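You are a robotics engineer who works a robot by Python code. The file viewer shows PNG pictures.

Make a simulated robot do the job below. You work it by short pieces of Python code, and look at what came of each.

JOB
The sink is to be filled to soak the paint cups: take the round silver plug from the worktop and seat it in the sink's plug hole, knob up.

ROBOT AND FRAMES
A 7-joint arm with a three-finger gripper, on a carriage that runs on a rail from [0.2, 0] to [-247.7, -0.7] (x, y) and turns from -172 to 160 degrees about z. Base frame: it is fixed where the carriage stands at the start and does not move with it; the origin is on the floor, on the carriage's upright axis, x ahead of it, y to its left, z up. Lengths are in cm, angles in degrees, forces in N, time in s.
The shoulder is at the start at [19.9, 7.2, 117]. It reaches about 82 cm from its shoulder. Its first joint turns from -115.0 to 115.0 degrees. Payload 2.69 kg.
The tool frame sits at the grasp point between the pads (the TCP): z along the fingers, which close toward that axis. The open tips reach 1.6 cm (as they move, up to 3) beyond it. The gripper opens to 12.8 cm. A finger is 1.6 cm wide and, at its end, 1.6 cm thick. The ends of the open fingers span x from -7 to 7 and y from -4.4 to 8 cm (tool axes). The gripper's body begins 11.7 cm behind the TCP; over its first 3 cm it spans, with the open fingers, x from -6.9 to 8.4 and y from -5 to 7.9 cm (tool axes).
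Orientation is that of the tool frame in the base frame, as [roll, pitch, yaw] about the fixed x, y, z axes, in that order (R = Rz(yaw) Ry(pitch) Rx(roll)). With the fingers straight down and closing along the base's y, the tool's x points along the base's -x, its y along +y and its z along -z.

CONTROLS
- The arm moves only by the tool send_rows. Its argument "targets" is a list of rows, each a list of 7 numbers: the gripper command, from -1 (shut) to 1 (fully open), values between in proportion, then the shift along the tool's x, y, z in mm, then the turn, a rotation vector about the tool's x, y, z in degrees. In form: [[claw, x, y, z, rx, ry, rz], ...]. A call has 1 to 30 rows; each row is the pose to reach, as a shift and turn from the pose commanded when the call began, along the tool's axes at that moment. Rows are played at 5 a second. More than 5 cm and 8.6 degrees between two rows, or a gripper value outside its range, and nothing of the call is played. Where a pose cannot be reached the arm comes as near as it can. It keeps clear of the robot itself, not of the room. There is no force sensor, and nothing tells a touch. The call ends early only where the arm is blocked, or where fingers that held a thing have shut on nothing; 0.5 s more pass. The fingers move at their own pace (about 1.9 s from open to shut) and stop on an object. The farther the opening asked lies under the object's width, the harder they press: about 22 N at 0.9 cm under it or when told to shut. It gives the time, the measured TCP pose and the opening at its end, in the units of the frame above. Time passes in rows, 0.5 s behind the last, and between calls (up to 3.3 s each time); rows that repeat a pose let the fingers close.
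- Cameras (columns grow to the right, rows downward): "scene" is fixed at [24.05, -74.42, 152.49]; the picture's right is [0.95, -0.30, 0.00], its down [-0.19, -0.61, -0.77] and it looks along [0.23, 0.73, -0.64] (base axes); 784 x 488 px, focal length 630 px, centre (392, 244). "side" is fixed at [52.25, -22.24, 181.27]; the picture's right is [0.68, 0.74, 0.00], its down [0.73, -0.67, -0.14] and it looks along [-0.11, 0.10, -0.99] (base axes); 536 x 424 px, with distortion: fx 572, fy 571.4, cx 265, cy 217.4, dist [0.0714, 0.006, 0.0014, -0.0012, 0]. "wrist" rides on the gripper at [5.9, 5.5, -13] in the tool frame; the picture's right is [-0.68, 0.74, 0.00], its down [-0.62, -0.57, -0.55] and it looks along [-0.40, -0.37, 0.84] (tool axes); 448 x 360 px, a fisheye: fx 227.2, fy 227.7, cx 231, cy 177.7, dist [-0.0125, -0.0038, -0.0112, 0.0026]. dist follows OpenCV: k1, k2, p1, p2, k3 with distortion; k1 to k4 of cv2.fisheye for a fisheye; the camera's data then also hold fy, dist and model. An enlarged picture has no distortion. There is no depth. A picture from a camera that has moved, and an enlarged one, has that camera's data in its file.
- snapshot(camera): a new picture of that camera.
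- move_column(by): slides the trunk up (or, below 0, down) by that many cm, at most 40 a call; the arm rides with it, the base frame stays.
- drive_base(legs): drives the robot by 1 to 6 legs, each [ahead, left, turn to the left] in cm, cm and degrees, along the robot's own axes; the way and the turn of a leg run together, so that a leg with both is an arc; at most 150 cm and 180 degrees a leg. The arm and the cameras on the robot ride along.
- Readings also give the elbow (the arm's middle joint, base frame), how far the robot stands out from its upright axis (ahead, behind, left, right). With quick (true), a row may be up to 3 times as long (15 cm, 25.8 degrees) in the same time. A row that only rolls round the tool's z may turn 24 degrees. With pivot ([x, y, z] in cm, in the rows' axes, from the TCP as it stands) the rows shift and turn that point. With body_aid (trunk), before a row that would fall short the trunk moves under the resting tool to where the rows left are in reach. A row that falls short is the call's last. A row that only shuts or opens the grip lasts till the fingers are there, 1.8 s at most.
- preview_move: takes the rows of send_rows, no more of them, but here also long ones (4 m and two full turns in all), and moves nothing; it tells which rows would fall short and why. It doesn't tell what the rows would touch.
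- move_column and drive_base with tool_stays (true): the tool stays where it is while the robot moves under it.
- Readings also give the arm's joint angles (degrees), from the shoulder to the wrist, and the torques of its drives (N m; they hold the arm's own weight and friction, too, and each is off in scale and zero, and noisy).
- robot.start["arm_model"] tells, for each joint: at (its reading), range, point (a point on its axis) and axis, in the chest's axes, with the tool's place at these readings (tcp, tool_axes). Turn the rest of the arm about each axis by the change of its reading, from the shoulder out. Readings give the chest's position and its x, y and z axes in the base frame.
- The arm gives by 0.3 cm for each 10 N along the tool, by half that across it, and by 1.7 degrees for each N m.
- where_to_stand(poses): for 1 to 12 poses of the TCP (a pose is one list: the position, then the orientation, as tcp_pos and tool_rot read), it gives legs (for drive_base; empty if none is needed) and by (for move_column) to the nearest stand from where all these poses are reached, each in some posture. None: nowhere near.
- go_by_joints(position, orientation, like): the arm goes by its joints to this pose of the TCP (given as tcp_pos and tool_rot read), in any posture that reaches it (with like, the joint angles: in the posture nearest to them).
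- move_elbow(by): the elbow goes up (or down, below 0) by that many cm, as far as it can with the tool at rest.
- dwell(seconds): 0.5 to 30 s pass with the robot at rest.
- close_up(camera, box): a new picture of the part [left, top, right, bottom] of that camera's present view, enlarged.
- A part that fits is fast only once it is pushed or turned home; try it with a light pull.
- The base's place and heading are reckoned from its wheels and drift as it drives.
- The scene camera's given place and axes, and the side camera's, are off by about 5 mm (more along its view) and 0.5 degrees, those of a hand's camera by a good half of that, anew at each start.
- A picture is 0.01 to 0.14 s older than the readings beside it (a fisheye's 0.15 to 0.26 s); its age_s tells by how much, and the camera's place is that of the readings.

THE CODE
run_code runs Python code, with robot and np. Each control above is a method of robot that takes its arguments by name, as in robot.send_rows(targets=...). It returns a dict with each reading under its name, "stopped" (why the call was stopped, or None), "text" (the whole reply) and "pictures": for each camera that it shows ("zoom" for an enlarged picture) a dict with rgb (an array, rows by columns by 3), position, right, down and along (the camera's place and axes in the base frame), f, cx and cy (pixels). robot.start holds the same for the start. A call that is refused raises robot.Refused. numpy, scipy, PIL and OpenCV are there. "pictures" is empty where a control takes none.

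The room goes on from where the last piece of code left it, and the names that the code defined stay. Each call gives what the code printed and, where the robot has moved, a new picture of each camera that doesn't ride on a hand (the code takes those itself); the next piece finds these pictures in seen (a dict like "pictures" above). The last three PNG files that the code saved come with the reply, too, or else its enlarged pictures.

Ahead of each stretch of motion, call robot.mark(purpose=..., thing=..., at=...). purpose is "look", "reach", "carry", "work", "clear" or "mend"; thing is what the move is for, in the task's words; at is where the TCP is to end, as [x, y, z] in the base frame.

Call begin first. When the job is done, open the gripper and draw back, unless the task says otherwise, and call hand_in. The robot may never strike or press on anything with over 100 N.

Request:
begin()

```text
The code runs in /workdir/runs/start0.
clock: 0.0
tcp_pos: [47.44, 7.79, 116.83]
tool_rot: [-180.0, 0.0, 180.0]
finger_gap: 12.81
joint angles: [-27.4, 26.4, 1.0, 104.6, -26.0, 88.5, -25.0]
joint torques: [-0.36, 0.04, -6.89, -5.01, -0.02, 0.0, -0.03]
elbow: [23.91, 7.53, 147.57]
trunk travel left (down, up): [-80.7, 18.3]
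robot x, y, heading: [-0.25, -0.16, -0.0]
stands out: [55.4, 268.8, 22.6, 21.8]
chest position: [-0.05, -0.0, 118.98]
chest axes: [[1.0, 0.0, 0.0], [0.0, 1.0, 0.0], [0.0, 0.0, 1.0]]
at 0 s; pictures: scene, side
```

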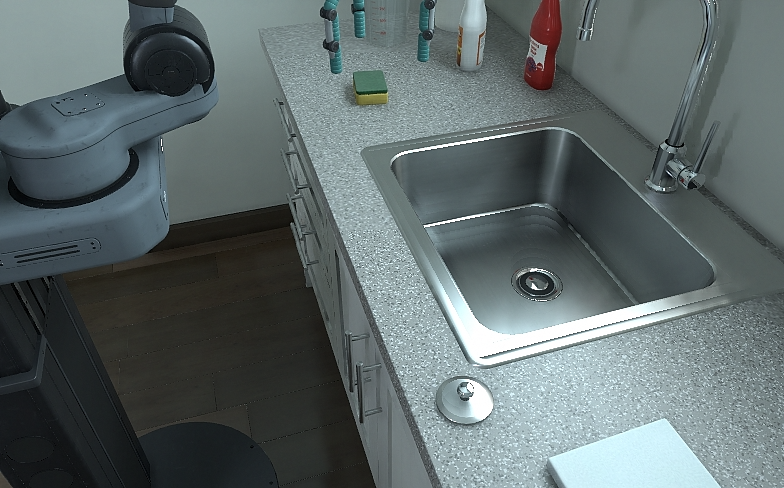

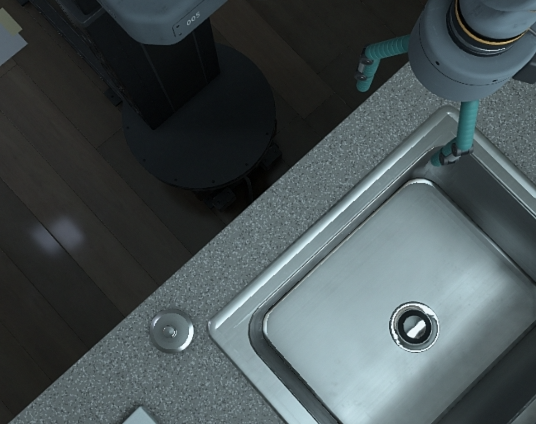

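```python
import numpy as np, cv2
from PIL import Image
s=robot.start
print({k:v for k,v in s.items() if k not in('pictures','text')})
for c,p in s['pictures'].items(): print(c,{k:v for k,v in p.items() if k!='rgb'})
Z={}
Z['sp']=robot.close_up(camera='scene',box=[415,360,515,440])['pictures']['zoom']
Z['tp']=robot.close_up(camera='side',box=[130,295,214,365])['pictures']['zoom']
Z['sd']=robot.close_up(camera='scene',box=[487,245,587,325])['pictures']['zoom']
for c,p in Z.items(): print(c,p['rgb'].shape,{k:v for k,v in p.items() if k!='rgb'})
```

```text
{'stopped': None, 'clock': 0.0, 'tcp_pos': [47.44, 7.79, 116.83], 'tool_rot': [-180.0, 0.0, 180.0], 'finger_gap': 12.81, 'joint angles': [-27.4, 26.4, 1.0, 104.6, -26.0, 88.5, -25.0], 'joint torques': [-0.36, 0.04, -6.89, -5.01, -0.02, 0.0, -0.03], 'elbow': [23.91, 7.53, 147.57], 'trunk travel left (down, up)': [-80.7, 18.3], 'robot x, y, heading': [-0.25, -0.16, -0.0], 'stands out': [55.4, 268.8, 22.6, 21.8], 'chest position': [-0.05, -0.0, 118.98], 'chest axes': [[1.0, 0.0, 0.0], [0.0, 1.0, 0.0], [0.0, 0.0, 1.0]], 'arm_model': {'at': [-27.41, 26.4, 1.05, 104.58, -25.98, 88.53, -24.98], 'range': [[-112.0, 112.0], [-135.0, 135.0], [-18.0, 155.0], [2.0, 147.0], [-164.0, 164.0], [-164.0, 164.0], [-172.0, 172.0]], 'point': [[6.0, 0.0, -10.0], [19.94, 7.23, -2.0], [19.94, 7.23, 0.0], [23.97, 7.3, 28.65], [32.1, 7.44, 30.02], [47.36, 7.71, 25.75], [47.36, 7.71, 18.75]], 'axis': [[0.0, 0.0, -1.0], [0.0, 0.0, -1.0], [-0.0176, 0.9998, 0.0], [-0.0176, 0.9998, 0.0], [0.9629, 0.017, -0.2694], [0.3657, 0.785, -0.5001], [0.0, 0.0001, -1.0]], 'slides': [False, False, False, False, False, False, False], 'tcp': [47.36, 7.71, -2.25], 'tool_axes': [[-1.0, 0.0, 0.0], [0.0, 1.0, 0.0001], [0.0, 0.0001, -1.0]]}}
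scene {'position': array([ 24.05, -74.42, 152.49]), 'right': array([ 0.9543, -0.2989,  0.    ]), 'down': array([-0.1921, -0.6134, -0.7661]), 'along': array([ 0.2289,  0.731 , -0.6428]), 'f': 630.2, 'cx': 392.0, 'cy': 244.0, 'age_s': 0.045}
wrist {'position': array([ 41.47,  13.07, 129.6 ]), 'right': array([ 0.6771,  0.7359, -0.0016]), 'down': array([ 0.6156, -0.5653,  0.5491]), 'along': array([ 0.4031, -0.3728, -0.8357]), 'f': 227.2, 'cx': 231.0, 'cy': 177.7, 'fy': 227.7, 'dist': array([-0.0125, -0.0038, -0.0112,  0.0026]), 'model': 'fisheye', 'age_s': 0.222}
side {'position': array([ 52.25, -22.24, 181.27]), 'right': array([0.6752, 0.7376, 0.    ]), 'down': array([ 0.7301, -0.6683, -0.1427]), 'along': array([-0.1053,  0.0964, -0.9898]), 'f': 572.0, 'cx': 265.0, 'cy': 217.4, 'fy': 571.4, 'dist': array([ 0.0714,  0.006 ,  0.0014, -0.0012,  0.    ]), 'model': 'radial', 'age_s': 0.089}
sp (488, 784, 3) {'position': array([ 24.05, -74.42, 152.49]), 'right': array([ 0.9543, -0.2989,  0.    ]), 'down': array([-0.1921, -0.6134, -0.7661]), 'along': array([ 0.2289,  0.731 , -0.6428]), 'f': 3844.1, 'cx': -53.3, 'cy': -707.6, 'age_s': 0.045}
tp (421, 536, 3) {'position': array([ 52.25, -22.24, 181.27]), 'right': array([0.6752, 0.7376, 0.    ]), 'down': array([ 0.7301, -0.6683, -0.1427]), 'along': array([-0.1053,  0.0964, -0.9898]), 'f': 3459.7, 'cx': 826.7, 'cy': -466.5, 'age_s': 0.089}
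sd (488, 784, 3) {'position': array([ 24.05, -74.42, 152.49]), 'right': array([ 0.9543, -0.2989,  0.    ]), 'down': array([-0.1921, -0.6134, -0.7661]), 'along': array([ 0.2289,  0.731 , -0.6428]), 'f': 3844.1, 'cx': -492.5, 'cy': -6.1, 'age_s': 0.045}
at 0 s; pictures: 002_zoom.png, 003_zoom.png, 004_zoom.png
```

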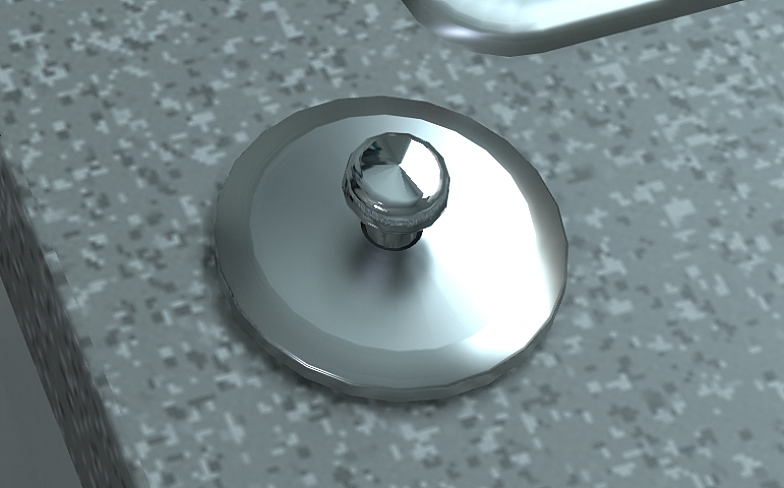

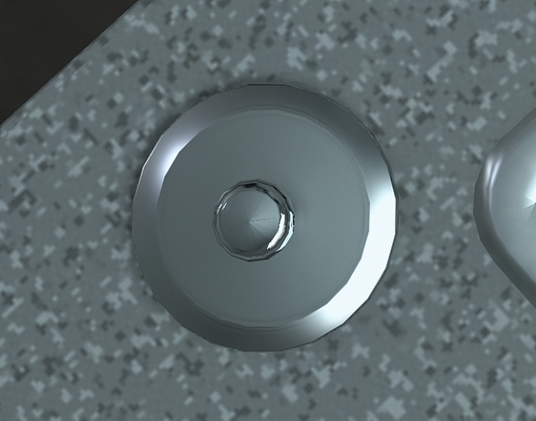

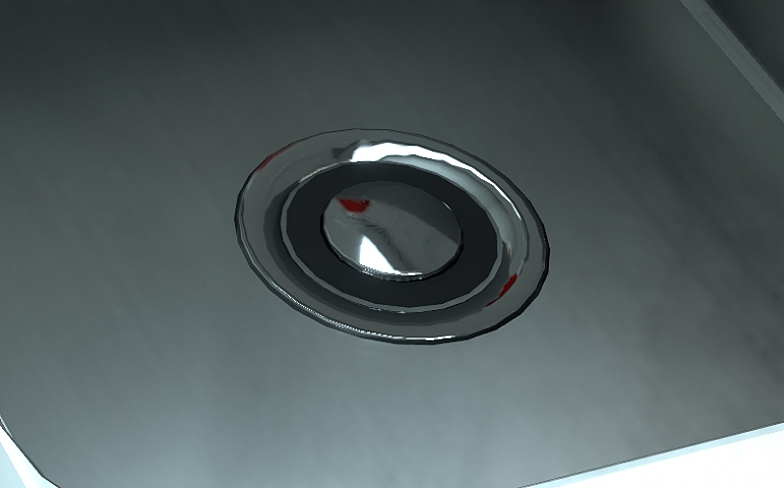

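```python
Z['td']=robot.close_up(camera='side',box=[372,292,456,362])['pictures']['zoom']
print({k:v for k,v in Z['td'].items() if k!='rgb'})
Image.fromarray(Z['td']['rgb']).save('td.png')
w=robot.snapshot(camera='wrist')['pictures']['wrist']
Image.fromarray(w['rgb']).resize((896,720),Image.LANCZOS).save('w.png')
```

```text
{'position': array([ 52.25, -22.24, 181.27]), 'right': array([0.6752, 0.7376, 0.    ]), 'down': array([ 0.7301, -0.6683, -0.1427]), 'along': array([-0.1053,  0.0964, -0.9898]), 'f': 3455.6, 'cx': -625.4, 'cy': -446.6, 'age_s': 0.089}
at 0 s; pictures: td.png, w.png
```

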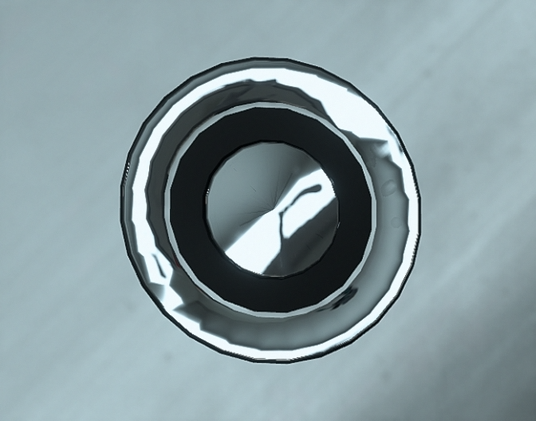

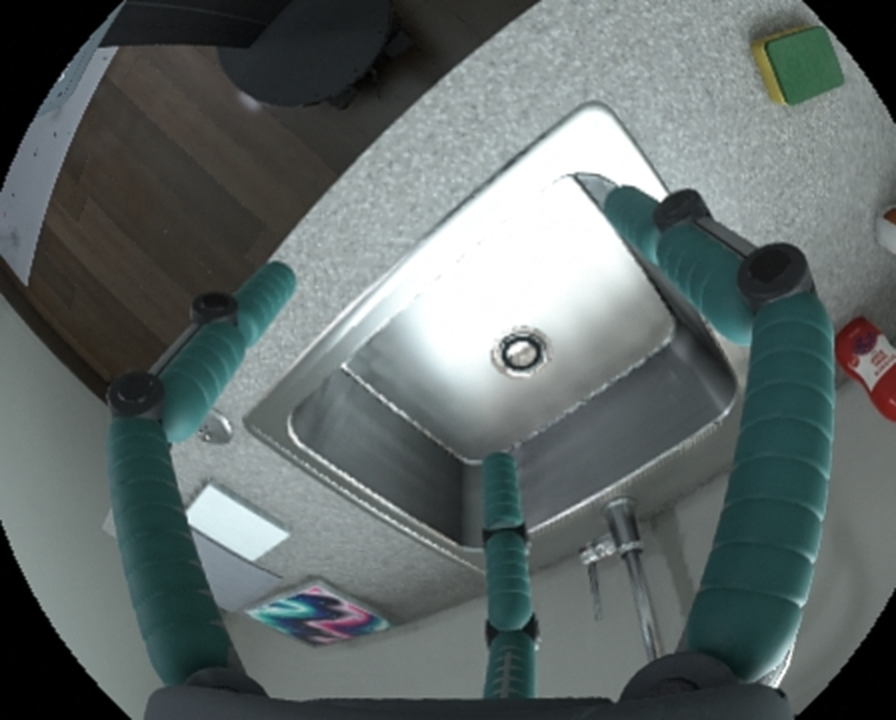

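```python
def ray(p,u,v):
    m=p.get('model')
    fy=p.get('fy',p['f'])
    K=np.array([[p['f'],0,p['cx']],[0,fy,p['cy']],[0,0,1.]])
    if m=='fisheye':
        x,y=cv2.fisheye.undistortPoints(np.array([[[u,v]]],float),K,np.array(p['dist'],float))[0,0]
    elif m=='radial':
        x,y=cv2.undistortPoints(np.array([[[u,v]]],float),K,np.array(p['dist'],float))[0,0]
    else: x,y=(u-p['cx'])/p['f'],(v-p['cy'])/fy
    d=x*np.array(p['right'])+y*np.array(p['down'])+np.array(p['along'])
    return np.array(p['position'],float),d/np.linalg.norm(d)
def proj(p,X):
    X=np.atleast_2d(X).astype(float)-p['position']
    c=np.stack([X@p['right'],X@p['down'],X@p['along']],1)
    m=p.get('model');fy=p.get('fy',p['f'])
    K=np.array([[p['f'],0,p['cx']],[0,fy,p['cy']],[0,0,1.]])
    if m=='fisheye':
        return cv2.fisheye.projectPoints(c[None],np.zeros(3),np.zeros(3),K,np.array(p['dist'],float))[0].reshape(-1,2)
    if m=='radial':
        return cv2.projectPoints(c,np.zeros(3),np.zeros(3),K,np.array(p['dist'],float))[0].reshape(-1,2)
    return np.stack([c[:,0]/c[:,2]*p['f']+p['cx'],c[:,1]/c[:,2]*fy+p['cy']],1)
def tri(*rs):
    A=np.zeros((3,3));b=np.zeros(3)
    for o,d in rs:
        M=np.eye(3)-np.outer(d,d);A+=M;b+=M@o
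    X=np.linalg.solve(A,b)
    return X.round(2),[round(float(np.linalg.norm(np.cross(X-o,d))),2) for o,d in rs]
def onz(p,u,v,z):
    o,d=ray(p,u,v);return o+d*(z-o[2])/d[2]
print('knob top',tri(ray(Z['sp'],397,165),ray(Z['tp'],251,220)))
print('disc',tri(ray(Z['sp'],391,245),ray(Z['tp'],264.5,217.5)))
print('drain ring',tri(ray(Z['sd'],392,236),ray(Z['td'],271,210)))
print('drain mid',tri(ray(Z['sd'],392,226),ray(Z['td'],273,209)))
print('drain ring 3',tri(ray(Z['sd'],392,236),ray(Z['td'],271,210),ray(w,260,175.5)))
from scipy.optimize import least_squares
def fitcirc(obs,x0):
    def res(x):
        r=[]
        for p,pts in obs:
            for u,v in pts:
                P=onz(p,u,v,x[2]);r.append(np.hypot(*(P[:2]-x[:2]))-x[3])
        return r
    s=least_squares(res,x0);return s.x.round(2),np.round(s.fun,2)
print('disc outer top',fitcirc([(Z['sp'],[(215,230),(235,162),(297,112),(380,96),(465,115),(533,166),(567,240),(553,315),(496,373),(410,394),(320,374),(248,319)]),(Z['tp'],[(132,220),(264,84),(397,220),(265,351),(170,124),(358,124),(358,311),(171,312)])],[48,-32,92,3.5]))
print('disc inner',fitcirc([(Z['sp'],[(249,220),(300,130),(385,114),(480,150),(400,351),(300,318),(480,333)]),(Z['tp'],[(160,220),(264,112),(369,220),(265,326)])],[48,-32,92,3]))
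print('drain outer',fitcirc([(Z['sd'],[(235,218),(360,128),(550,255),(425,345),(290,144),(485,165),(290,309),(520,315)]),(Z['td'],[(121,205),(271,57),(422,212),(271,363)])],[68,-10,75,4.5]))
print('drain black',fitcirc([(Z['sd'],[(287,224),(370,162),(497,247),(412,307)]),(Z['td'],[(170,209),(271,107),(371,210),(271,312)])],[68,-10,75,3]))
print('drain mid',fitcirc([(Z['sd'],[(323,221),(380,181),(463,240),(405,280)]),(Z['td'],[(207,209),(273,142),(339,210),(273,277)])],[68,-10,75,2]))
S0=s['pictures']
for nm,a,b in [('sink corner near',(478,363),(209,327)),('sink corner far',(364,151),(449,106))]:
    print(nm,tri(ray(S0['scene'],*a),ray(S0['side'],*b)))
```

```text
knob top (array([ 45.54, -35.44,  94.91]), [0.61, 0.61])
disc (array([ 45.56, -35.52,  92.58]), [0.6, 0.6])
drain ring (array([73.34, -5.18, 75.45]), [0.69, 0.69])
drain mid (array([73.27, -5.18, 75.87]), [0.69, 0.69])
drain ring 3 (array([73.4 , -4.88, 74.8 ]), [0.6, 0.86, 0.37])
disc outer top (array([ 45.46, -35.43,  92.72,   3.34]), array([ 0.42,  0.43,  0.3 ,  0.09, -0.15, -0.39, -0.52, -0.49, -0.27,
       -0.03,  0.16,  0.32, -0.1 , -0.73,  0.26,  0.65, -0.57, -0.37,
        0.62,  0.35]))
disc inner (array([ 45.52, -35.44,  93.02,   2.74]), array([ 0.46,  0.4 ,  0.02, -0.46, -0.08,  0.3 , -0.37, -0.22, -0.77,
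        0.15,  0.57]))
drain outer (array([73.1 , -5.05, 75.48,  4.54]), array([ 0.4 ,  0.15, -0.49, -0.08,  0.29, -0.39,  0.36, -0.37, -0.18,
       -0.9 ,  0.33,  0.9 ]))
drain black (array([73.23, -5.23, 75.71,  3.06]), array([ 0.61,  0.08, -0.74,  0.03, -0.16, -0.7 ,  0.23,  0.65]))
drain mid (array([73.23, -5.23, 75.85,  2.07]), array([ 0.58,  0.1 , -0.72,  0.12, -0.2 , -0.73,  0.25,  0.61]))
sink corner near (array([ 49.04, -30.99,  92.63]), [0.51, 0.51])
sink corner far (array([48.97, 20.78, 91.9 ]), [0.42, 0.42])
at 0 s; pictures: none, as the robot has not moved
```

```python
Z['sf']=robot.close_up(camera='scene',box=[540,0,784,210])['pictures']['zoom']
Z['sg']=robot.close_up(camera='scene',box=[305,0,450,90])['pictures']['zoom']
Z['tg']=robot.close_up(camera='side',box=[340,10,536,180])['pictures']['zoom']
for P in ([[45.5,-35.4,96,180,0,180],[45.5,-35.4,104,180,0,180],[73.2,-5.1,79,180,0,180],[68,-10,100,180,0,180]],):
    print(robot.where_to_stand(poses=P)['text'])
print('tap base',tri(ray(S0['scene'],661,185),ray(w,310,252)))
o,d=ray(S0['scene'],584,37)
for t in range(80,130,5): 
    X=o+d*t; print(X.round(1),proj(w,X).round(0),proj(S0['side'],X).round(0))
```

```text
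legs: None
by: None
tap base (array([93.36, -4.34, 91.83]), [0.12, 0.12])
[ 66.6 -13.  123.9] [[216. 365.]] [[435. 346.]]
[ 69.3  -9.1 122.1] [[248. 354.]] [[476. 338.]]
[ 71.9  -5.3 120.4] [[279. 340.]] [[515. 331.]]
[ 74.6  -1.5 118.6] [[308. 325.]] [[552. 325.]]
[ 77.2   2.4 116.8] [[333. 310.]] [[587. 319.]]
[ 79.9   6.2 115. ] [[356. 294.]] [[621. 313.]]
[ 82.6  10.1 113.2] [[375. 279.]] [[653. 308.]]
[ 85.2  13.9 111.4] [[391. 265.]] [[684. 303.]]
[ 87.9  17.7 109.7] [[405. 253.]] [[714. 298.]]
[ 90.5  21.6 107.9] [[416. 241.]] [[743. 293.]]
at 0 s; pictures: scene, side, 007_zoom.png, 008_zoom.png, 009_zoom.png
```

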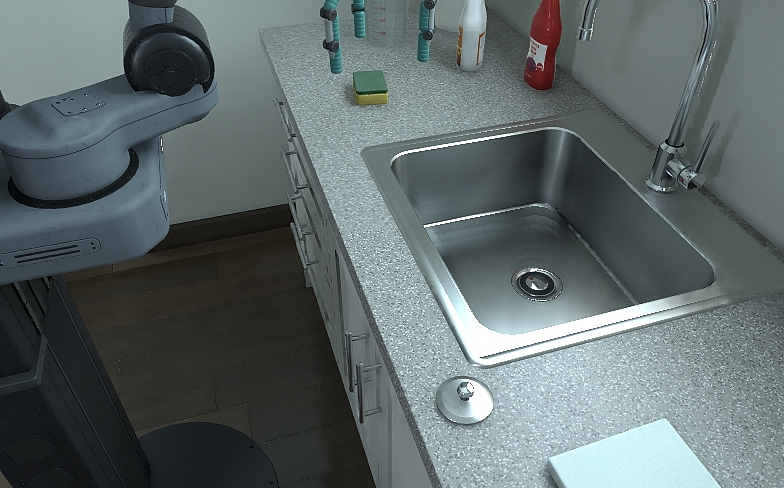

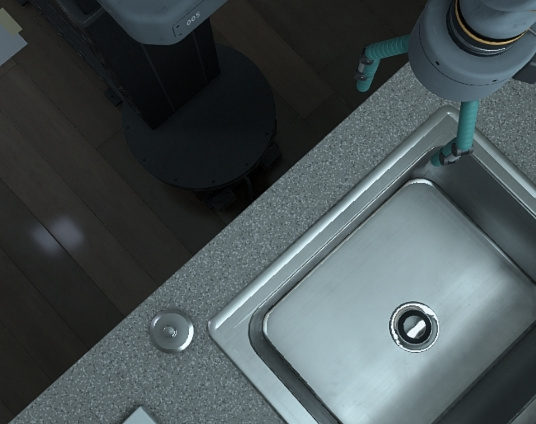

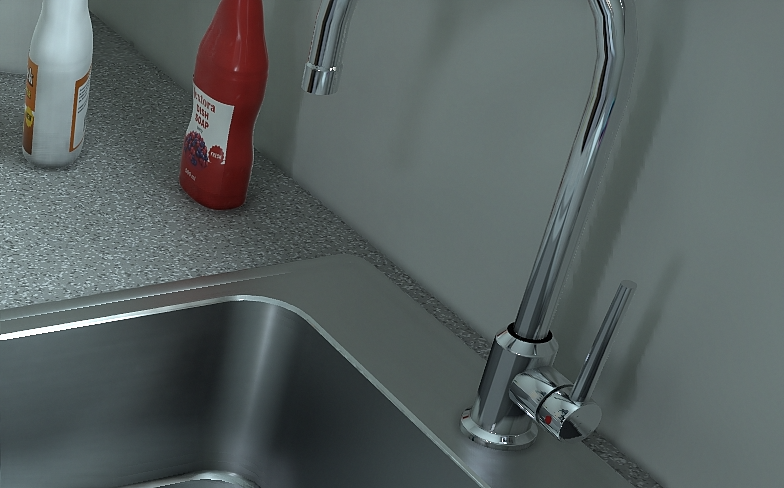

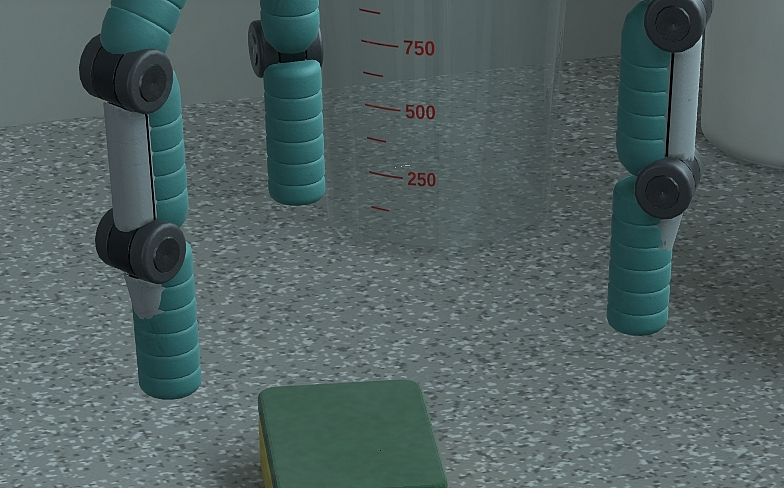

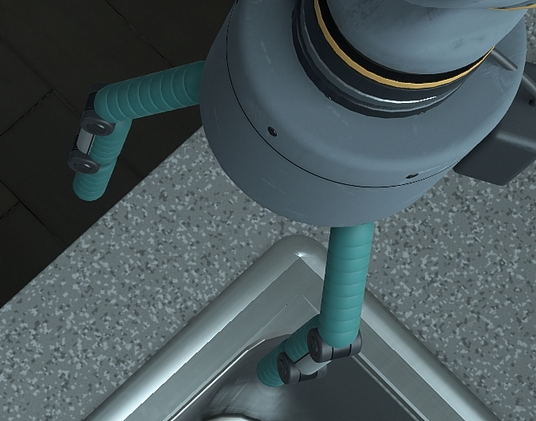

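```python
for P in ([[45.5,-35.4,96,180,0,180]],[[45.5,-35.4,96,180,0,180],[45.5,-35.4,104,180,0,180]],[[73.2,-5.1,79,180,0,180]],[[73.2,-5.1,79,180,0,180],[73.2,-5.1,82,180,0,180]],[[73.8,-5.1,79,180,0,180]],[[45.5,-35.4,96,180,0,180],[45.5,-35.4,102,180,0,180],[73.2,-5.1,79,180,0,180],[60,-18,100,180,0,180]]):
    print(P,robot.where_to_stand(poses=P)['text'].replace('\n',' '))
for t in (100,105,110,115):
    X=o+d*t
    print(X.round(1),proj(w,[X+[0,0,h] for h in (0,3,6,9,12)]).round(0).tolist())
Z['wf']=robot.close_up(camera='wrist',box=[290,230,440,360])['pictures']['zoom']
print({k:v for k,v in Z['wf'].items() if k!='rgb'})
```

```text
[[45.5, -35.4, 96, 180, 0, 180]] legs: [[0.0, 0.0, -30.0]] by: 0.0
[[45.5, -35.4, 96, 180, 0, 180], [45.5, -35.4, 104, 180, 0, 180]] legs: [[0.0, 0.0, -30.0]] by: 0.0
[[73.2, -5.1, 79, 180, 0, 180]] legs: None by: None
[[73.2, -5.1, 79, 180, 0, 180], [73.2, -5.1, 82, 180, 0, 180]] legs: None by: None
[[73.8, -5.1, 79, 180, 0, 180]] legs: None by: None
[[45.5, -35.4, 96, 180, 0, 180], [45.5, -35.4, 102, 180, 0, 180], [73.2, -5.1, 79, 180, 0, 180], [60, -18, 100, 180, 0, 180]] legs: None by: None
[ 77.2   2.4 116.8] [[333.0, 310.0], [337.0, 325.0], [341.0, 342.0], [344.0, 358.0], [347.0, 375.0]]
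[ 79.9   6.2 115. ] [[356.0, 294.0], [361.0, 309.0], [365.0, 324.0], [369.0, 340.0], [373.0, 355.0]]
[ 82.6  10.1 113.2] [[375.0, 279.0], [381.0, 293.0], [386.0, 307.0], [391.0, 321.0], [395.0, 336.0]]
[ 85.2  13.9 111.4] [[391.0, 265.0], [397.0, 278.0], [403.0, 290.0], [408.0, 303.0], [413.0, 317.0]]
{'position': array([ 41.47,  13.07, 129.6 ]), 'right': array([ 0.6771,  0.7359, -0.0016]), 'down': array([ 0.6156, -0.5653,  0.5491]), 'along': array([ 0.4031, -0.3728, -0.8357]), 'f': 235.2, 'cx': -56.6, 'cy': -56.6, 'age_s': 0.222}
at 0 s; pictures: scene, side, 018_zoom.png
```

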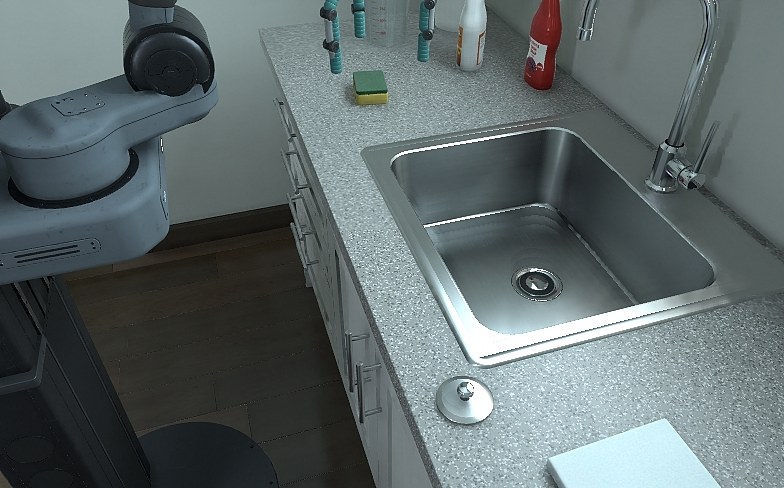

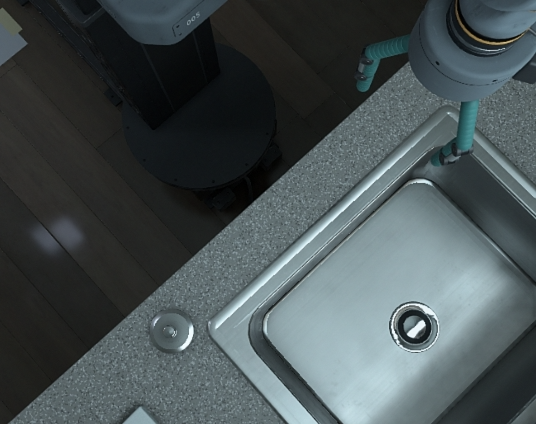

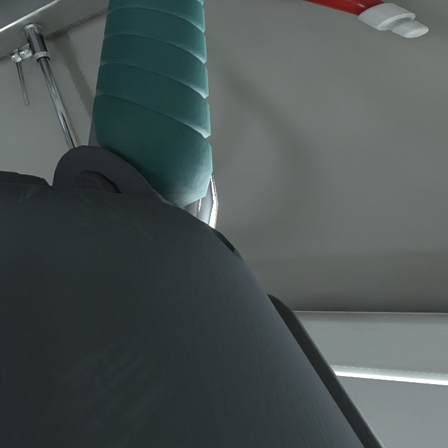

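```python
from scipy.spatial.transform import Rotation as Ro
def Rm(e): return Ro.from_euler('xyz',e,degrees=True).as_matrix()
def eul(R): return Ro.from_matrix(R).as_euler('xyz',degrees=True)
cur=dict(p=np.array(s['tcp_pos']),R=Rm(s['tool_rot']))
def row(g,p,R,base=None):
    b=base or cur
    return [float(g)]+list(map(float,b['R'].T@(np.array(p)-b['p'])*10))+list(map(float,Ro.from_matrix(b['R'].T@R).as_rotvec(degrees=True)))
R0=Rm([180,0,180])
def lean(a,az=-4,yaw=0):
    ax=np.array([np.sin(np.radians(az)),-np.cos(np.radians(az)),0])
    return Ro.from_rotvec(ax*a,degrees=True).as_matrix()@Rm([0,0,yaw])@R0
print(lean(10)[:,2])
for a in (0,2,4,6,10):
    r=robot.preview_move(targets=[row(0,[60,-5,100],lean(a)),row(0,[73.2,-5.1,79.5],lean(a))])
    print(a,r['text'])
    print('   ',robot.where_to_stand(poses=[[73.2,-5.1,79.5]+list(eul(lean(a)))])['text'].replace('\n',' '))
r=robot.preview_move(targets=[row(0,[45.5,-35.4,104],R0),row(0,[45.5,-35.4,96],R0)]);print(r['text'])
```

```text
[ 0.17322518 -0.01211308 -0.98480775]
0 every row is in reach
    legs: None by: None
2 every row is in reach
    legs: [[0.0, 0.0, -15.0]] by: -10.0
4 every row is in reach
    legs: [[0.0, 0.0, -15.0]] by: -10.0
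6 every row is in reach
    legs: [[0.0, 0.0, -15.0]] by: -10.0
10 every row is in reach
    legs: [[0.0, 0.0, -15.0]] by: -10.0
every row is in reach
at 0 s; pictures: scene, side
```

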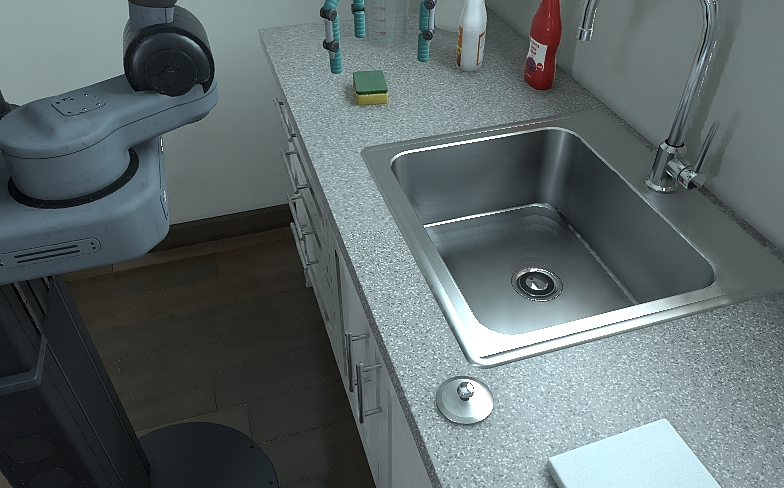

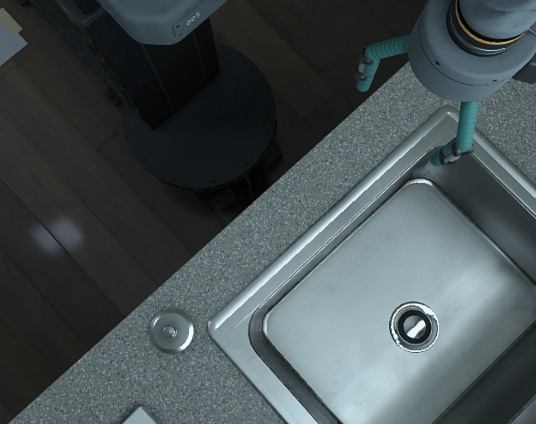

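```python
for x in (73.2,73.8,74.4,75,76,78):
    r=robot.preview_move(targets=[row(0,[45.5,-35.4,104],R0),row(0,[45.5,-35.4,96],R0),row(0,[46,-35,102],R0),row(0,[63,-15,100],R0),row(0,[x,-5.1,83],R0),row(0,[x,-5.1,78.5],R0)])
    print(x,r['text'])
print({k:v for k,v in r.items() if k not in ('text','pictures')})
AM=s['arm_model']
def fk(q,chest):
    T=np.eye(4);pts=[]
    for a,p0,ax,qq in zip(AM['at'],AM['point'],AM['axis'],q):
        p0=np.array(p0);ax=np.array(ax)/np.linalg.norm(ax)
        pts.append((T@np.r_[p0,1])[:3]+chest)
        M=np.eye(4);M[:3,:3]=Ro.from_rotvec(ax*(qq-a),degrees=True).as_matrix();M[:3,3]=p0-M[:3,:3]@p0
        T=T@M
    return (T@np.r_[AM['tcp'],1])[:3]+chest,T[:3,:3]@np.array(AM['tool_axes']).T,np.array(pts)
# finger tips as a check on the fixed cameras
tips=[np.array(s['tcp_pos'])+R0@np.array([7.2*np.cos(a),7.2*np.sin(a),1.6]) for a in np.radians([90,210,330])]
print(np.round(tips,2));print(proj(Z['sg'],tips).round(0));print(proj(Z['tg'],tips).round(0));print(2*proj(w,tips).round(1))
```

```text
73.2 would fall short: row 6 (row 6: the arm can't take that pose from this posture; short by 2.3 cm and 0.0 degrees; the last pose is in reach with the trunk moved by -5.0 cm; with body_aid the robot looks for a place from which the rows are in reach)
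73.8 would fall short: row 5, 6 (row 5: the arm can't take that pose from this posture; short by 0.3 cm and 0.0 degrees; the last pose is in reach with the trunk moved by -5.0 cm; with body_aid the robot looks for a place from which the rows are in reach)
74.4 would fall short: row 5, 6 (row 5: the arm can't take that pose from this posture; short by 1.4 cm and 0.0 degrees; no clear posture reaches the last pose from here; it does with the tool turned by [11.0, -11.0, 0.0] degrees about the base axes; with body_aid the robot looks for a place from which the rows are in reach)
75 would fall short: row 5, 6 (row 5: the arm can't take that pose from this posture; short by 2.3 cm and 0.0 degrees; no clear posture reaches the last pose from here; it does with the tool turned by [11.0, -11.0, 0.0] degrees about the base axes; with body_aid the robot looks for a place from which the rows are in reach)
76 would fall short: row 5, 6 (row 5: the arm is stretched; short by 4.2 cm and 0.0 degrees; no clear posture reaches the last pose from here; it does with the tool turned by [0.0, -15.0, 0.0] degrees about the base axes; with body_aid the robot looks for a place from which the rows are in reach)
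78 would fall short: row 5, 6 (row 5: the arm is stretched; short by 7.1 cm and 0.0 degrees; no clear posture reaches the last pose from here; it does with the tool turned by [0.0, -15.0, 0.0] degrees about the base axes; with body_aid the robot looks for a place from which the rows are in reach)
{'stopped': None, 'would fall short': 'row 5, 6 (row 5: the arm is stretched; short by 7.1 cm and 0.0 degrees; no clear posture reaches the last pose from here; it does with the tool turned by [0.0, -15.0, 0.0] degrees about the base axes; with body_aid the robot looks for a place from which the rows are in reach)'}
[[ 47.44  14.99 115.23]
 [ 53.68   4.19 115.23]
 [ 41.2    4.19 115.23]]
[[312. 211.]
 [655. 339.]
 [186. 402.]]
[[343. 124.]
 [277. 362.]
 [ 95. 177.]]
[[627.2 195.2]
 [500.6 457.8]
 [276.4 271. ]]
at 0 s; pictures: scene, side
```

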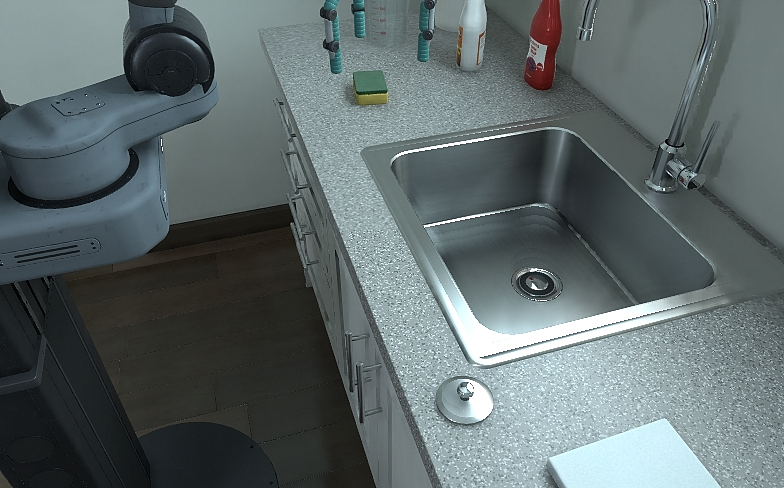

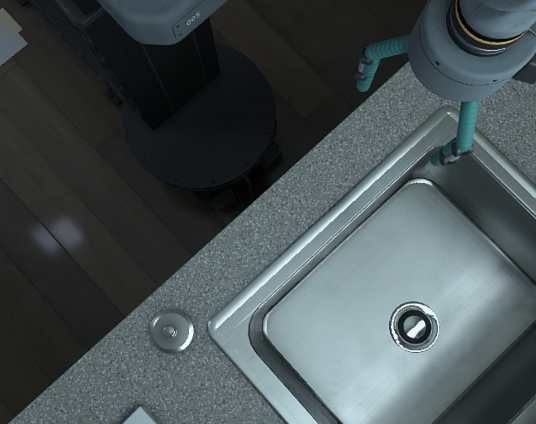

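```python
from scipy.spatial.transform import Slerp
from scipy.interpolate import CubicSpline
def show(r):
    print({k:r[k] for k in ('stopped','clock','tcp_pos','tool_rot','finger_gap','joint angles','joint torques','elbow','chest position') if k in r})
def gcmd(gap): return -1+2*gap/12.8
cur['g']=1.0
def bez(P,t):
    P=[np.array(p,float) for p in P]
    while len(P)>1: P=[a*(1-t)+b*t for a,b in zip(P[:-1],P[1:])]
    return P[0]
def mkrows(ctrl,R1,g1,n):
    P=[cur['p']]+list(ctrl)
    tt=np.linspace(0,1,400);X=np.array([bez(P,t) for t in tt])
    L=np.r_[0,np.cumsum(np.linalg.norm(np.diff(X,axis=0),axis=1))]+1e-9*tt
    sl=Slerp([0,1],Ro.from_matrix([cur['R'],R1]))
    rows=[];pts=[]
    for i in range(1,n+1):
        u=i/n;u=u*u*(3-2*u)
        p=bez(P,np.interp(u*L[-1],L,tt));pts.append(p)
        rows.append(row(cur['g']+(g1-cur['g'])*u,p,sl(u).as_matrix()))
    return rows,np.array(pts)
def go(ctrl,R1,g1,n):
    rows,pts=mkrows(ctrl,R1,g1,n)
    pv=robot.preview_move(targets=rows)['text']
    if 'every row' not in pv: print(pv);return None
    r=robot.send_rows(targets=rows)
    if r['stopped'] is None: cur.update(p=np.array(ctrl[-1],float),R=R1,g=g1)
    else: cur.update(p=np.array(r['tcp_pos']),R=Rm(r['tool_rot']),g=g1);print(r['text'])
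    show(r);return r
RG=lean(2,-4,-30)
robot.mark(purpose='reach',thing='round silver plug',at=[45.4,-35.4,101])
r=robot.move_column(by=-9);show(r)
cur.update(p=np.array(r['tcp_pos']),R=Rm(r['tool_rot']))
r=go([[45.8,-30,107],[45.4,-35.4,101]],RG,gcmd(4.2),15)
w1=robot.snapshot(camera='wrist')['pictures']['wrist'];r1=r
Image.fromarray(w1['rgb']).resize((896,720),Image.LANCZOS).save('w.png')
Z['s1']=robot.close_up(camera='scene',box=[385,310,565,435])['pictures']['zoom']
Image.fromarray(Z['s1']['rgb']).save('s1.png')
c=proj(w1,[45.5,-35.4,94])[0];print(c)
Z['w1']=robot.close_up(camera='wrist',box=[int(c[0]-56),int(c[1]-45),int(c[0]+56),int(c[1]+45)])['pictures']['zoom']
Image.fromarray(Z['w1']['rgb']).resize((Z['w1']['rgb'].shape[1]*2,Z['w1']['rgb'].shape[0]*2),Image.LANCZOS).save('w1.png')
```

```text
{'stopped': None, 'clock': 1.6, 'tcp_pos': [47.25, 7.66, 107.67], 'tool_rot': [-180.0, 0.0, 180.0], 'finger_gap': 12.81, 'joint angles': [-27.2, 26.1, 1.0, 104.5, -26.1, 88.7, -25.0], 'joint torques': [-0.84, 0.26, -6.67, -4.81, 0.06, -0.09, 0.04], 'elbow': [23.51, 7.48, 138.55], 'chest position': [-0.13, 0.03, 109.98]}
{'stopped': None, 'clock': 5.1, 'tcp_pos': [45.65, -35.18, 100.84], 'tool_rot': [179.1, 1.8, 150.2], 'finger_gap': 4.3, 'joint angles': [17.2, 34.9, 25.8, 86.0, -20.9, 79.1, -45.2], 'joint torques': [-0.27, 0.07, -12.67, -4.85, -0.02, 0.06, -0.02], 'elbow': [30.47, -16.84, 134.3], 'chest position': [-0.1, 0.04, 109.98]}
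[226.611562   134.80998797]
at 5 s; pictures: scene, side, w.png, s1.png, w1.png
```

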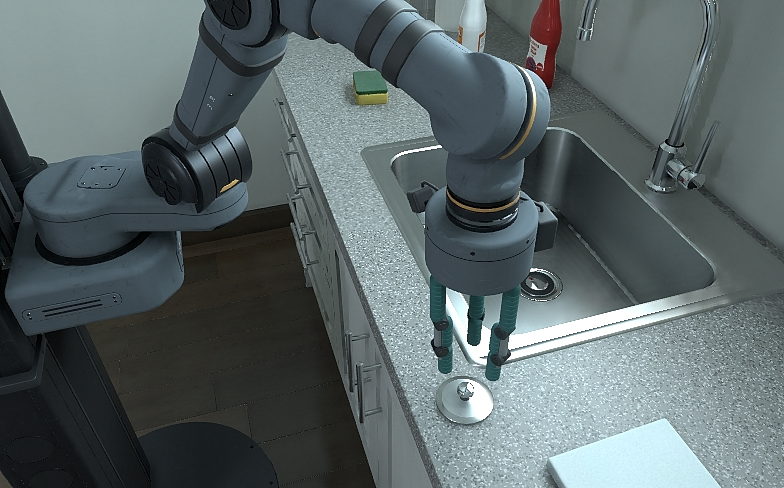

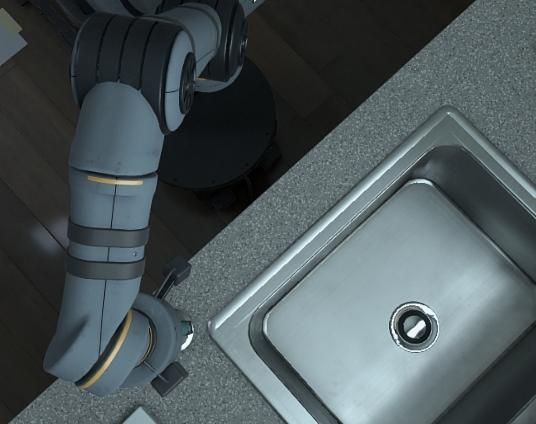

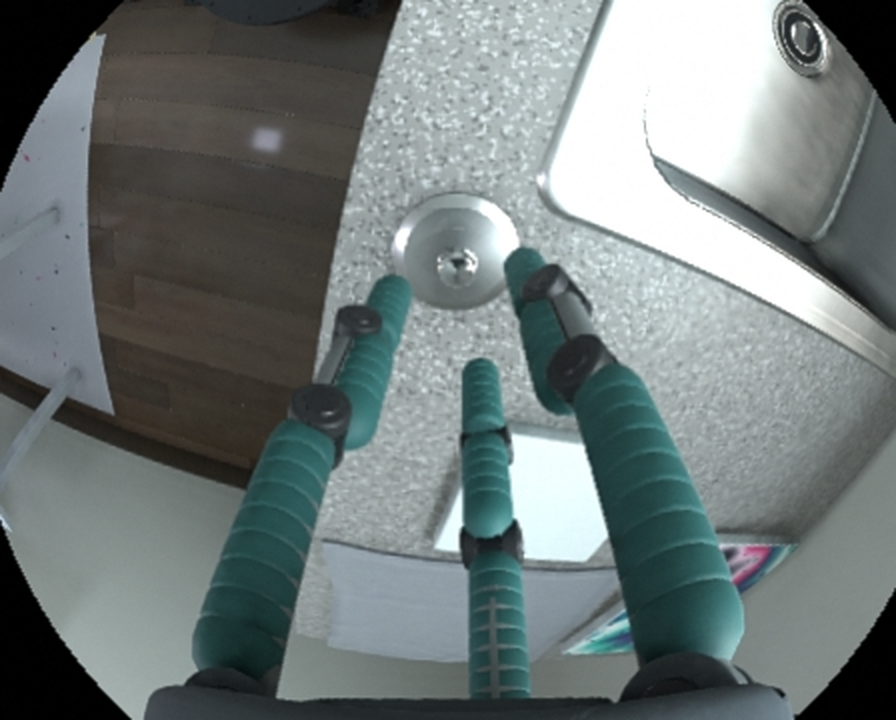

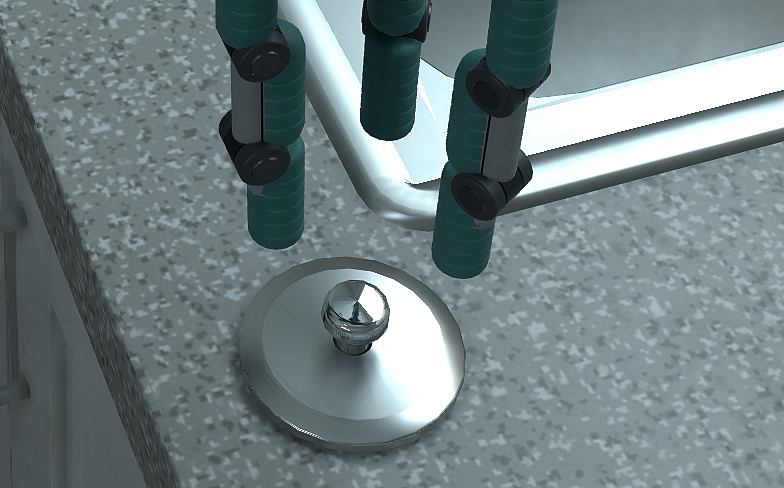

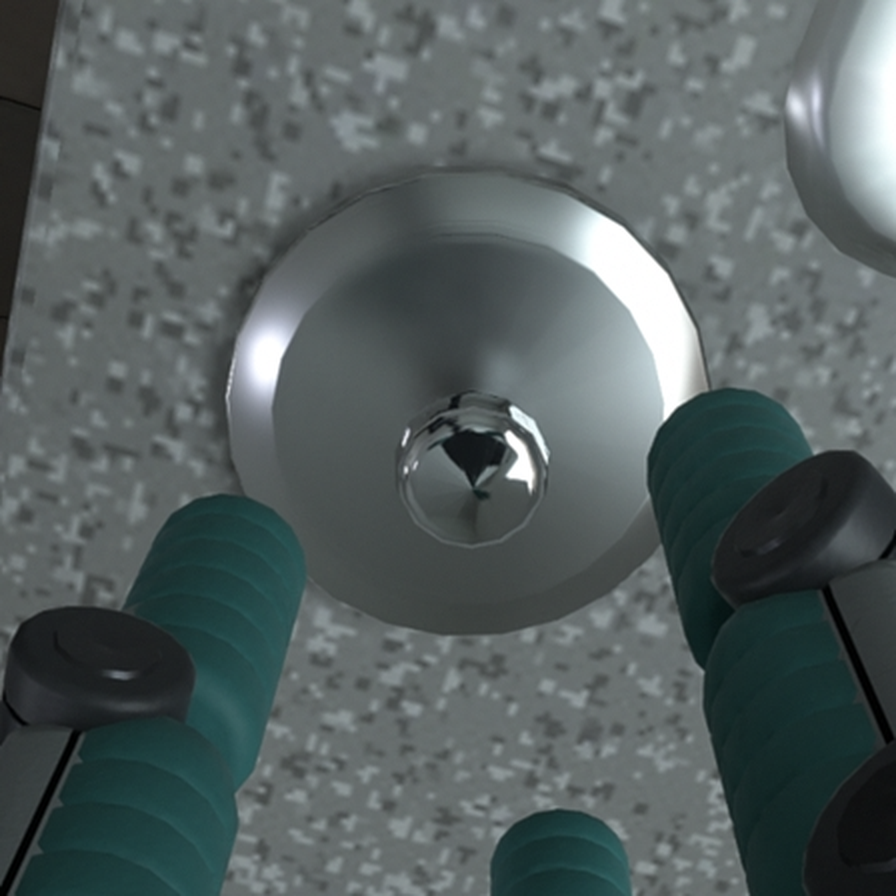

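```python
p1=np.array(r1['tcp_pos']);R1=Rm(r1['tool_rot'])
print('fk',fk(r1['joint angles'],np.array(r1['chest position']))[0].round(2),p1,cur['p'])
T=[]
for a,b in [((276,229),(228,567)),((461,258),(560,870)),((387,121),(729,465))]:
    X,e=tri(ray(Z['s1'],*a),ray(Z['w1'],b[0]/2,b[1]/2));T.append(X);print(X,e,(R1.T@(X-p1)).round(2))
Tc=np.mean(T,0);print('tips centre',Tc.round(2),(R1.T@(Tc-p1)).round(2))
K,e=tri(ray(Z['sp'],397,165),ray(Z['w1'],474/2,489/2));print('knob top',K,e,(R1.T@(K-p1)).round(2))
print('disc outer top',fitcirc([(Z['sp'],[(215,230),(235,162),(297,112),(380,96),(465,115),(533,166),(567,240),(553,315),(496,373),(410,394),(320,374),(248,319)]),(Z['w1'],np.array([(229,400),(470,172),(706,385),(470,634),(300,238),(636,236),(350,607),(600,596)])/2)],[45,-35,92,3.5]))
print('disc inner',fitcirc([(Z['sp'],[(249,220),(300,130),(385,114),(480,150),(400,351),(300,318),(480,333)]),(Z['w1'],np.array([(273,415),(470,234),(664,410),(330,290),(606,285)])/2)],[45,-35,92,3]))
print('drain',tri(ray(w1,401.5,18.5),ray(w,260,175.5)))
Z['k']=robot.close_up(camera='scene',box=[450,378,482,408])['pictures']['zoom']
im=Z['k']['rgb'].copy()
def circ(C,r,R=np.eye(3),n=48):
    a=np.linspace(0,2*np.pi,n,endpoint=False);return np.array(C)+np.stack([r*np.cos(a),r*np.sin(a),0*a],1)@R.T
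for dz,rr,col in [(0.15,0.8,(255,0,0)),(0.4,1.0,(0,255,0)),(0.9,1.0,(255,255,0)),(1.9,0.58,(255,0,255))]:
    for u,v in proj(Z['k'],circ(onz(Z['sp'],397,165,K[2])-[0,0,dz],rr)): cv2.circle(im,(int(u),int(v)),1,col,-1)
Image.fromarray(im).save('k.png')
```

```text
fk [ 45.54 -35.14 100.93] [ 45.65 -35.18 100.84] [ 45.4 -35.4 101. ]
[ 42.71 -34.93  98.75] [0.29, 0.29] [ 2.74 -1.28  1.99]
[ 47.01 -37.4   98.91] [0.2, 0.2] [-2.22 -1.28  1.98]
[ 46.94 -32.45  99.13] [0.21, 0.21] [0.29 2.98 1.75]
tips centre [ 45.55 -34.93  98.93] [0.27 0.14 1.9 ]
knob top [ 45.34 -35.09  94.78] [0.29, 0.29] [ 0.5  -0.17  6.05]
disc outer top (array([ 45.29, -35.15,  92.54,   3.26]), array([ 0.23,  0.24,  0.17,  0.08, -0.02, -0.12, -0.16, -0.13,  0.01,
        0.12,  0.17,  0.21, -0.45, -0.23,  0.15,  0.04, -0.41,  0.01,
       -0.11,  0.19]))
disc inner (array([ 45.34, -35.17,  92.84,   2.62]), array([ 0.31,  0.31,  0.06, -0.21,  0.07,  0.27, -0.07, -0.35, -0.2 ,
        0.16, -0.36,  0.02]))
drain (array([73.6 , -5.  , 74.08]), [0.16, 0.16])
at 5 s; pictures: k.png
```

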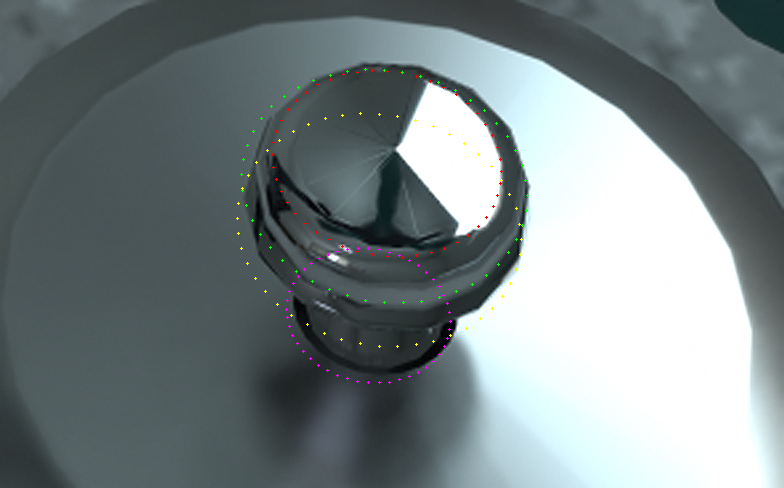

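```python
def look(tag,Xs,hs=45,hw=56):
    out={}
    c=proj(S0['scene'],Xs)[0]
    out['s']=robot.close_up(camera='scene',box=[int(c[0]-hs*1.6),int(c[1]-hs),int(c[0]+hs*1.6),int(c[1]+hs)])['pictures']['zoom']
    Image.fromarray(out['s']['rgb']).save('s.png')
    ww=robot.snapshot(camera='wrist')['pictures']['wrist'];out['full']=ww
    c=proj(ww,Xs)[0]
    out['w']=robot.close_up(camera='wrist',box=[int(c[0]-hw),int(c[1]-hw),int(c[0]+hw),int(c[1]+hw)])['pictures']['zoom']
    a=out['w']['rgb'];Image.fromarray(a).resize((a.shape[1]*2,a.shape[0]*2),Image.LANCZOS).save('w.png')
    Z[tag]=out;return out
pg=cur['p']+[-0.2,-0.19,-5.6]
robot.mark(purpose='reach',thing='round silver plug',at=list(map(float,pg)))
r2=go([pg],RG,gcmd(3.6),6)
_=look('g',[45.3,-35.1,94.3])
```

```text
{'stopped': None, 'clock': 6.8, 'tcp_pos': [45.27, -35.49, 95.32], 'tool_rot': [179.1, 1.8, 150.2], 'finger_gap': 3.61, 'joint angles': [15.0, 38.5, 30.5, 92.2, -16.1, 65.8, -42.4], 'joint torques': [0.26, -0.24, -12.92, -4.97, -0.1, 0.04, 0.04], 'elbow': [31.62, -18.27, 132.95], 'chest position': [-0.15, 0.07, 109.97]}
at 7 s; pictures: scene, side, s.png, w.png
```

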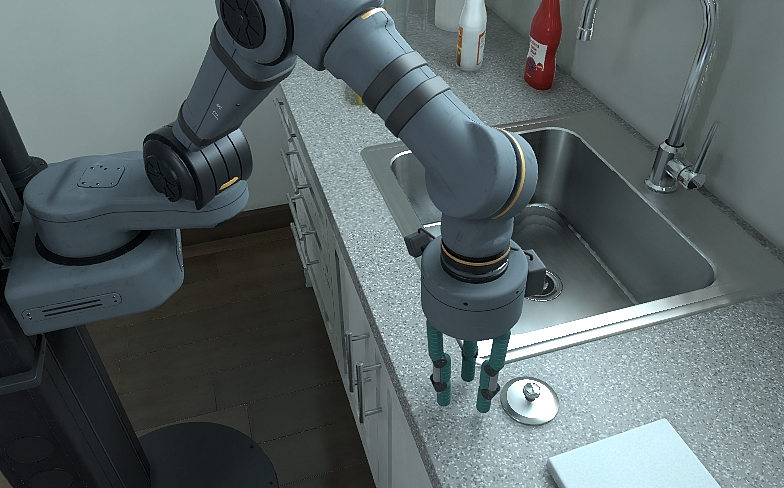

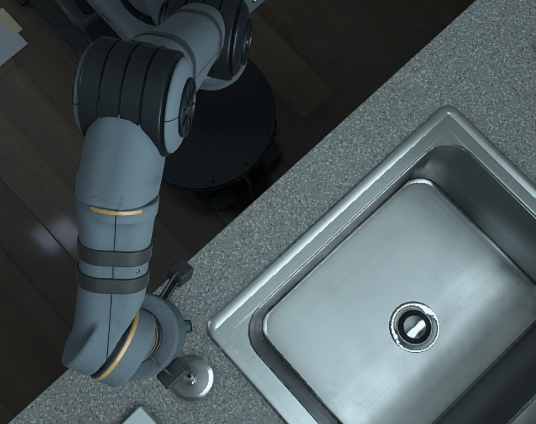

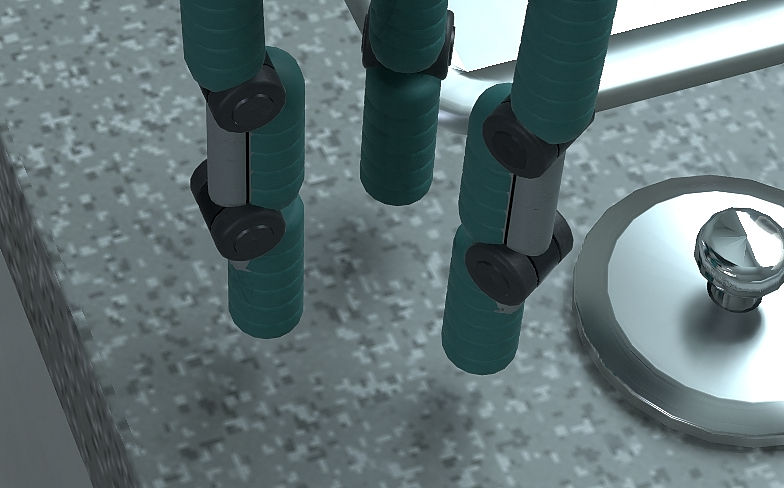

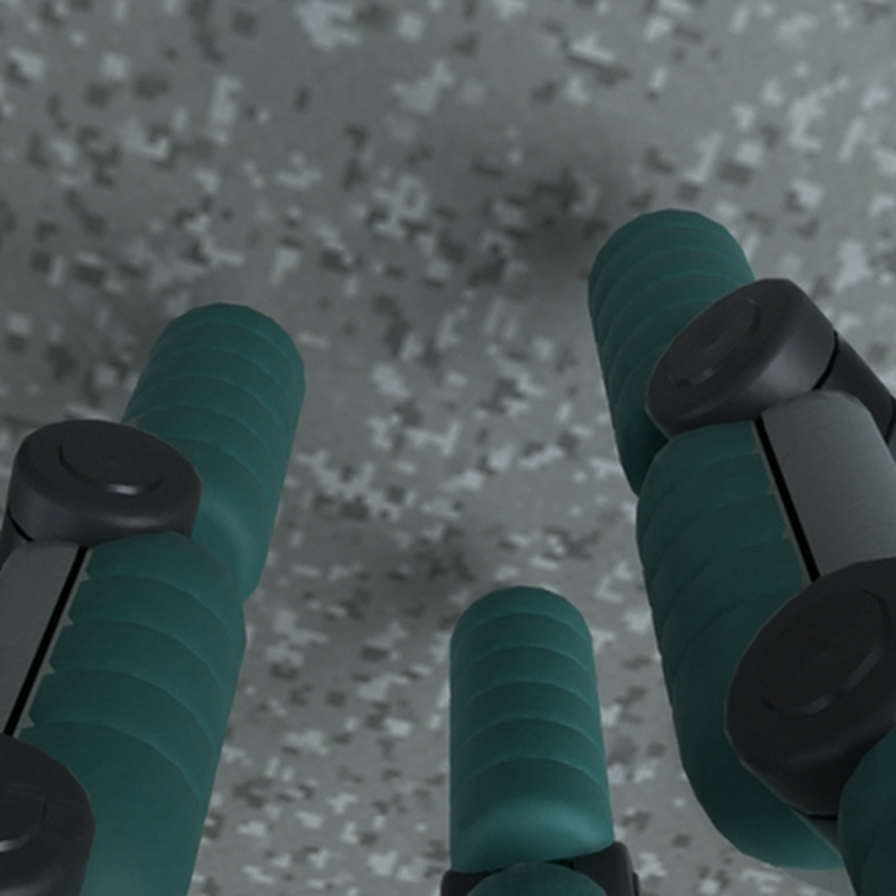

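```python
Kn=onz(S0['scene'],533,388,94.78);print(Kn)
o_=look('n',Kn-[0,0,1.5])
Z['tn']=robot.close_up(camera='side',box=[148,342,232,412])['pictures']['zoom']
Image.fromarray(Z['tn']['rgb']).save('t.png')
p2=np.array(r2['tcp_pos']);R2=Rm(r2['tool_rot'])
T=[]
for a,b in [((265,311),(228,376)),((479,347),(521,650)),((395,180),(668,285))]:
    X,e=tri(ray(Z['g']['s'],*a),ray(Z['g']['w'],b[0]/2,b[1]/2));T.append(X);print(X,e,(R2.T@(X-p2)).round(2))
Tc2=np.mean(T,0);print('tips centre',Tc2.round(2),(R2.T@(Tc2-p2)).round(2))
```

```text
[ 52.17061836 -37.44767774  94.78      ]
[ 42.8  -35.19  93.3 ] [0.36, 0.36] [ 2.35 -1.    1.93]
[ 46.53 -37.38  93.48] [0.27, 0.27] [-1.97 -1.04  1.89]
[ 46.46 -33.04  93.66] [0.27, 0.27] [0.24 2.69 1.7 ]
tips centre [ 45.26 -35.2   93.48] [0.21 0.22 1.84]
at 7 s; pictures: s.png, w.png, t.png
```

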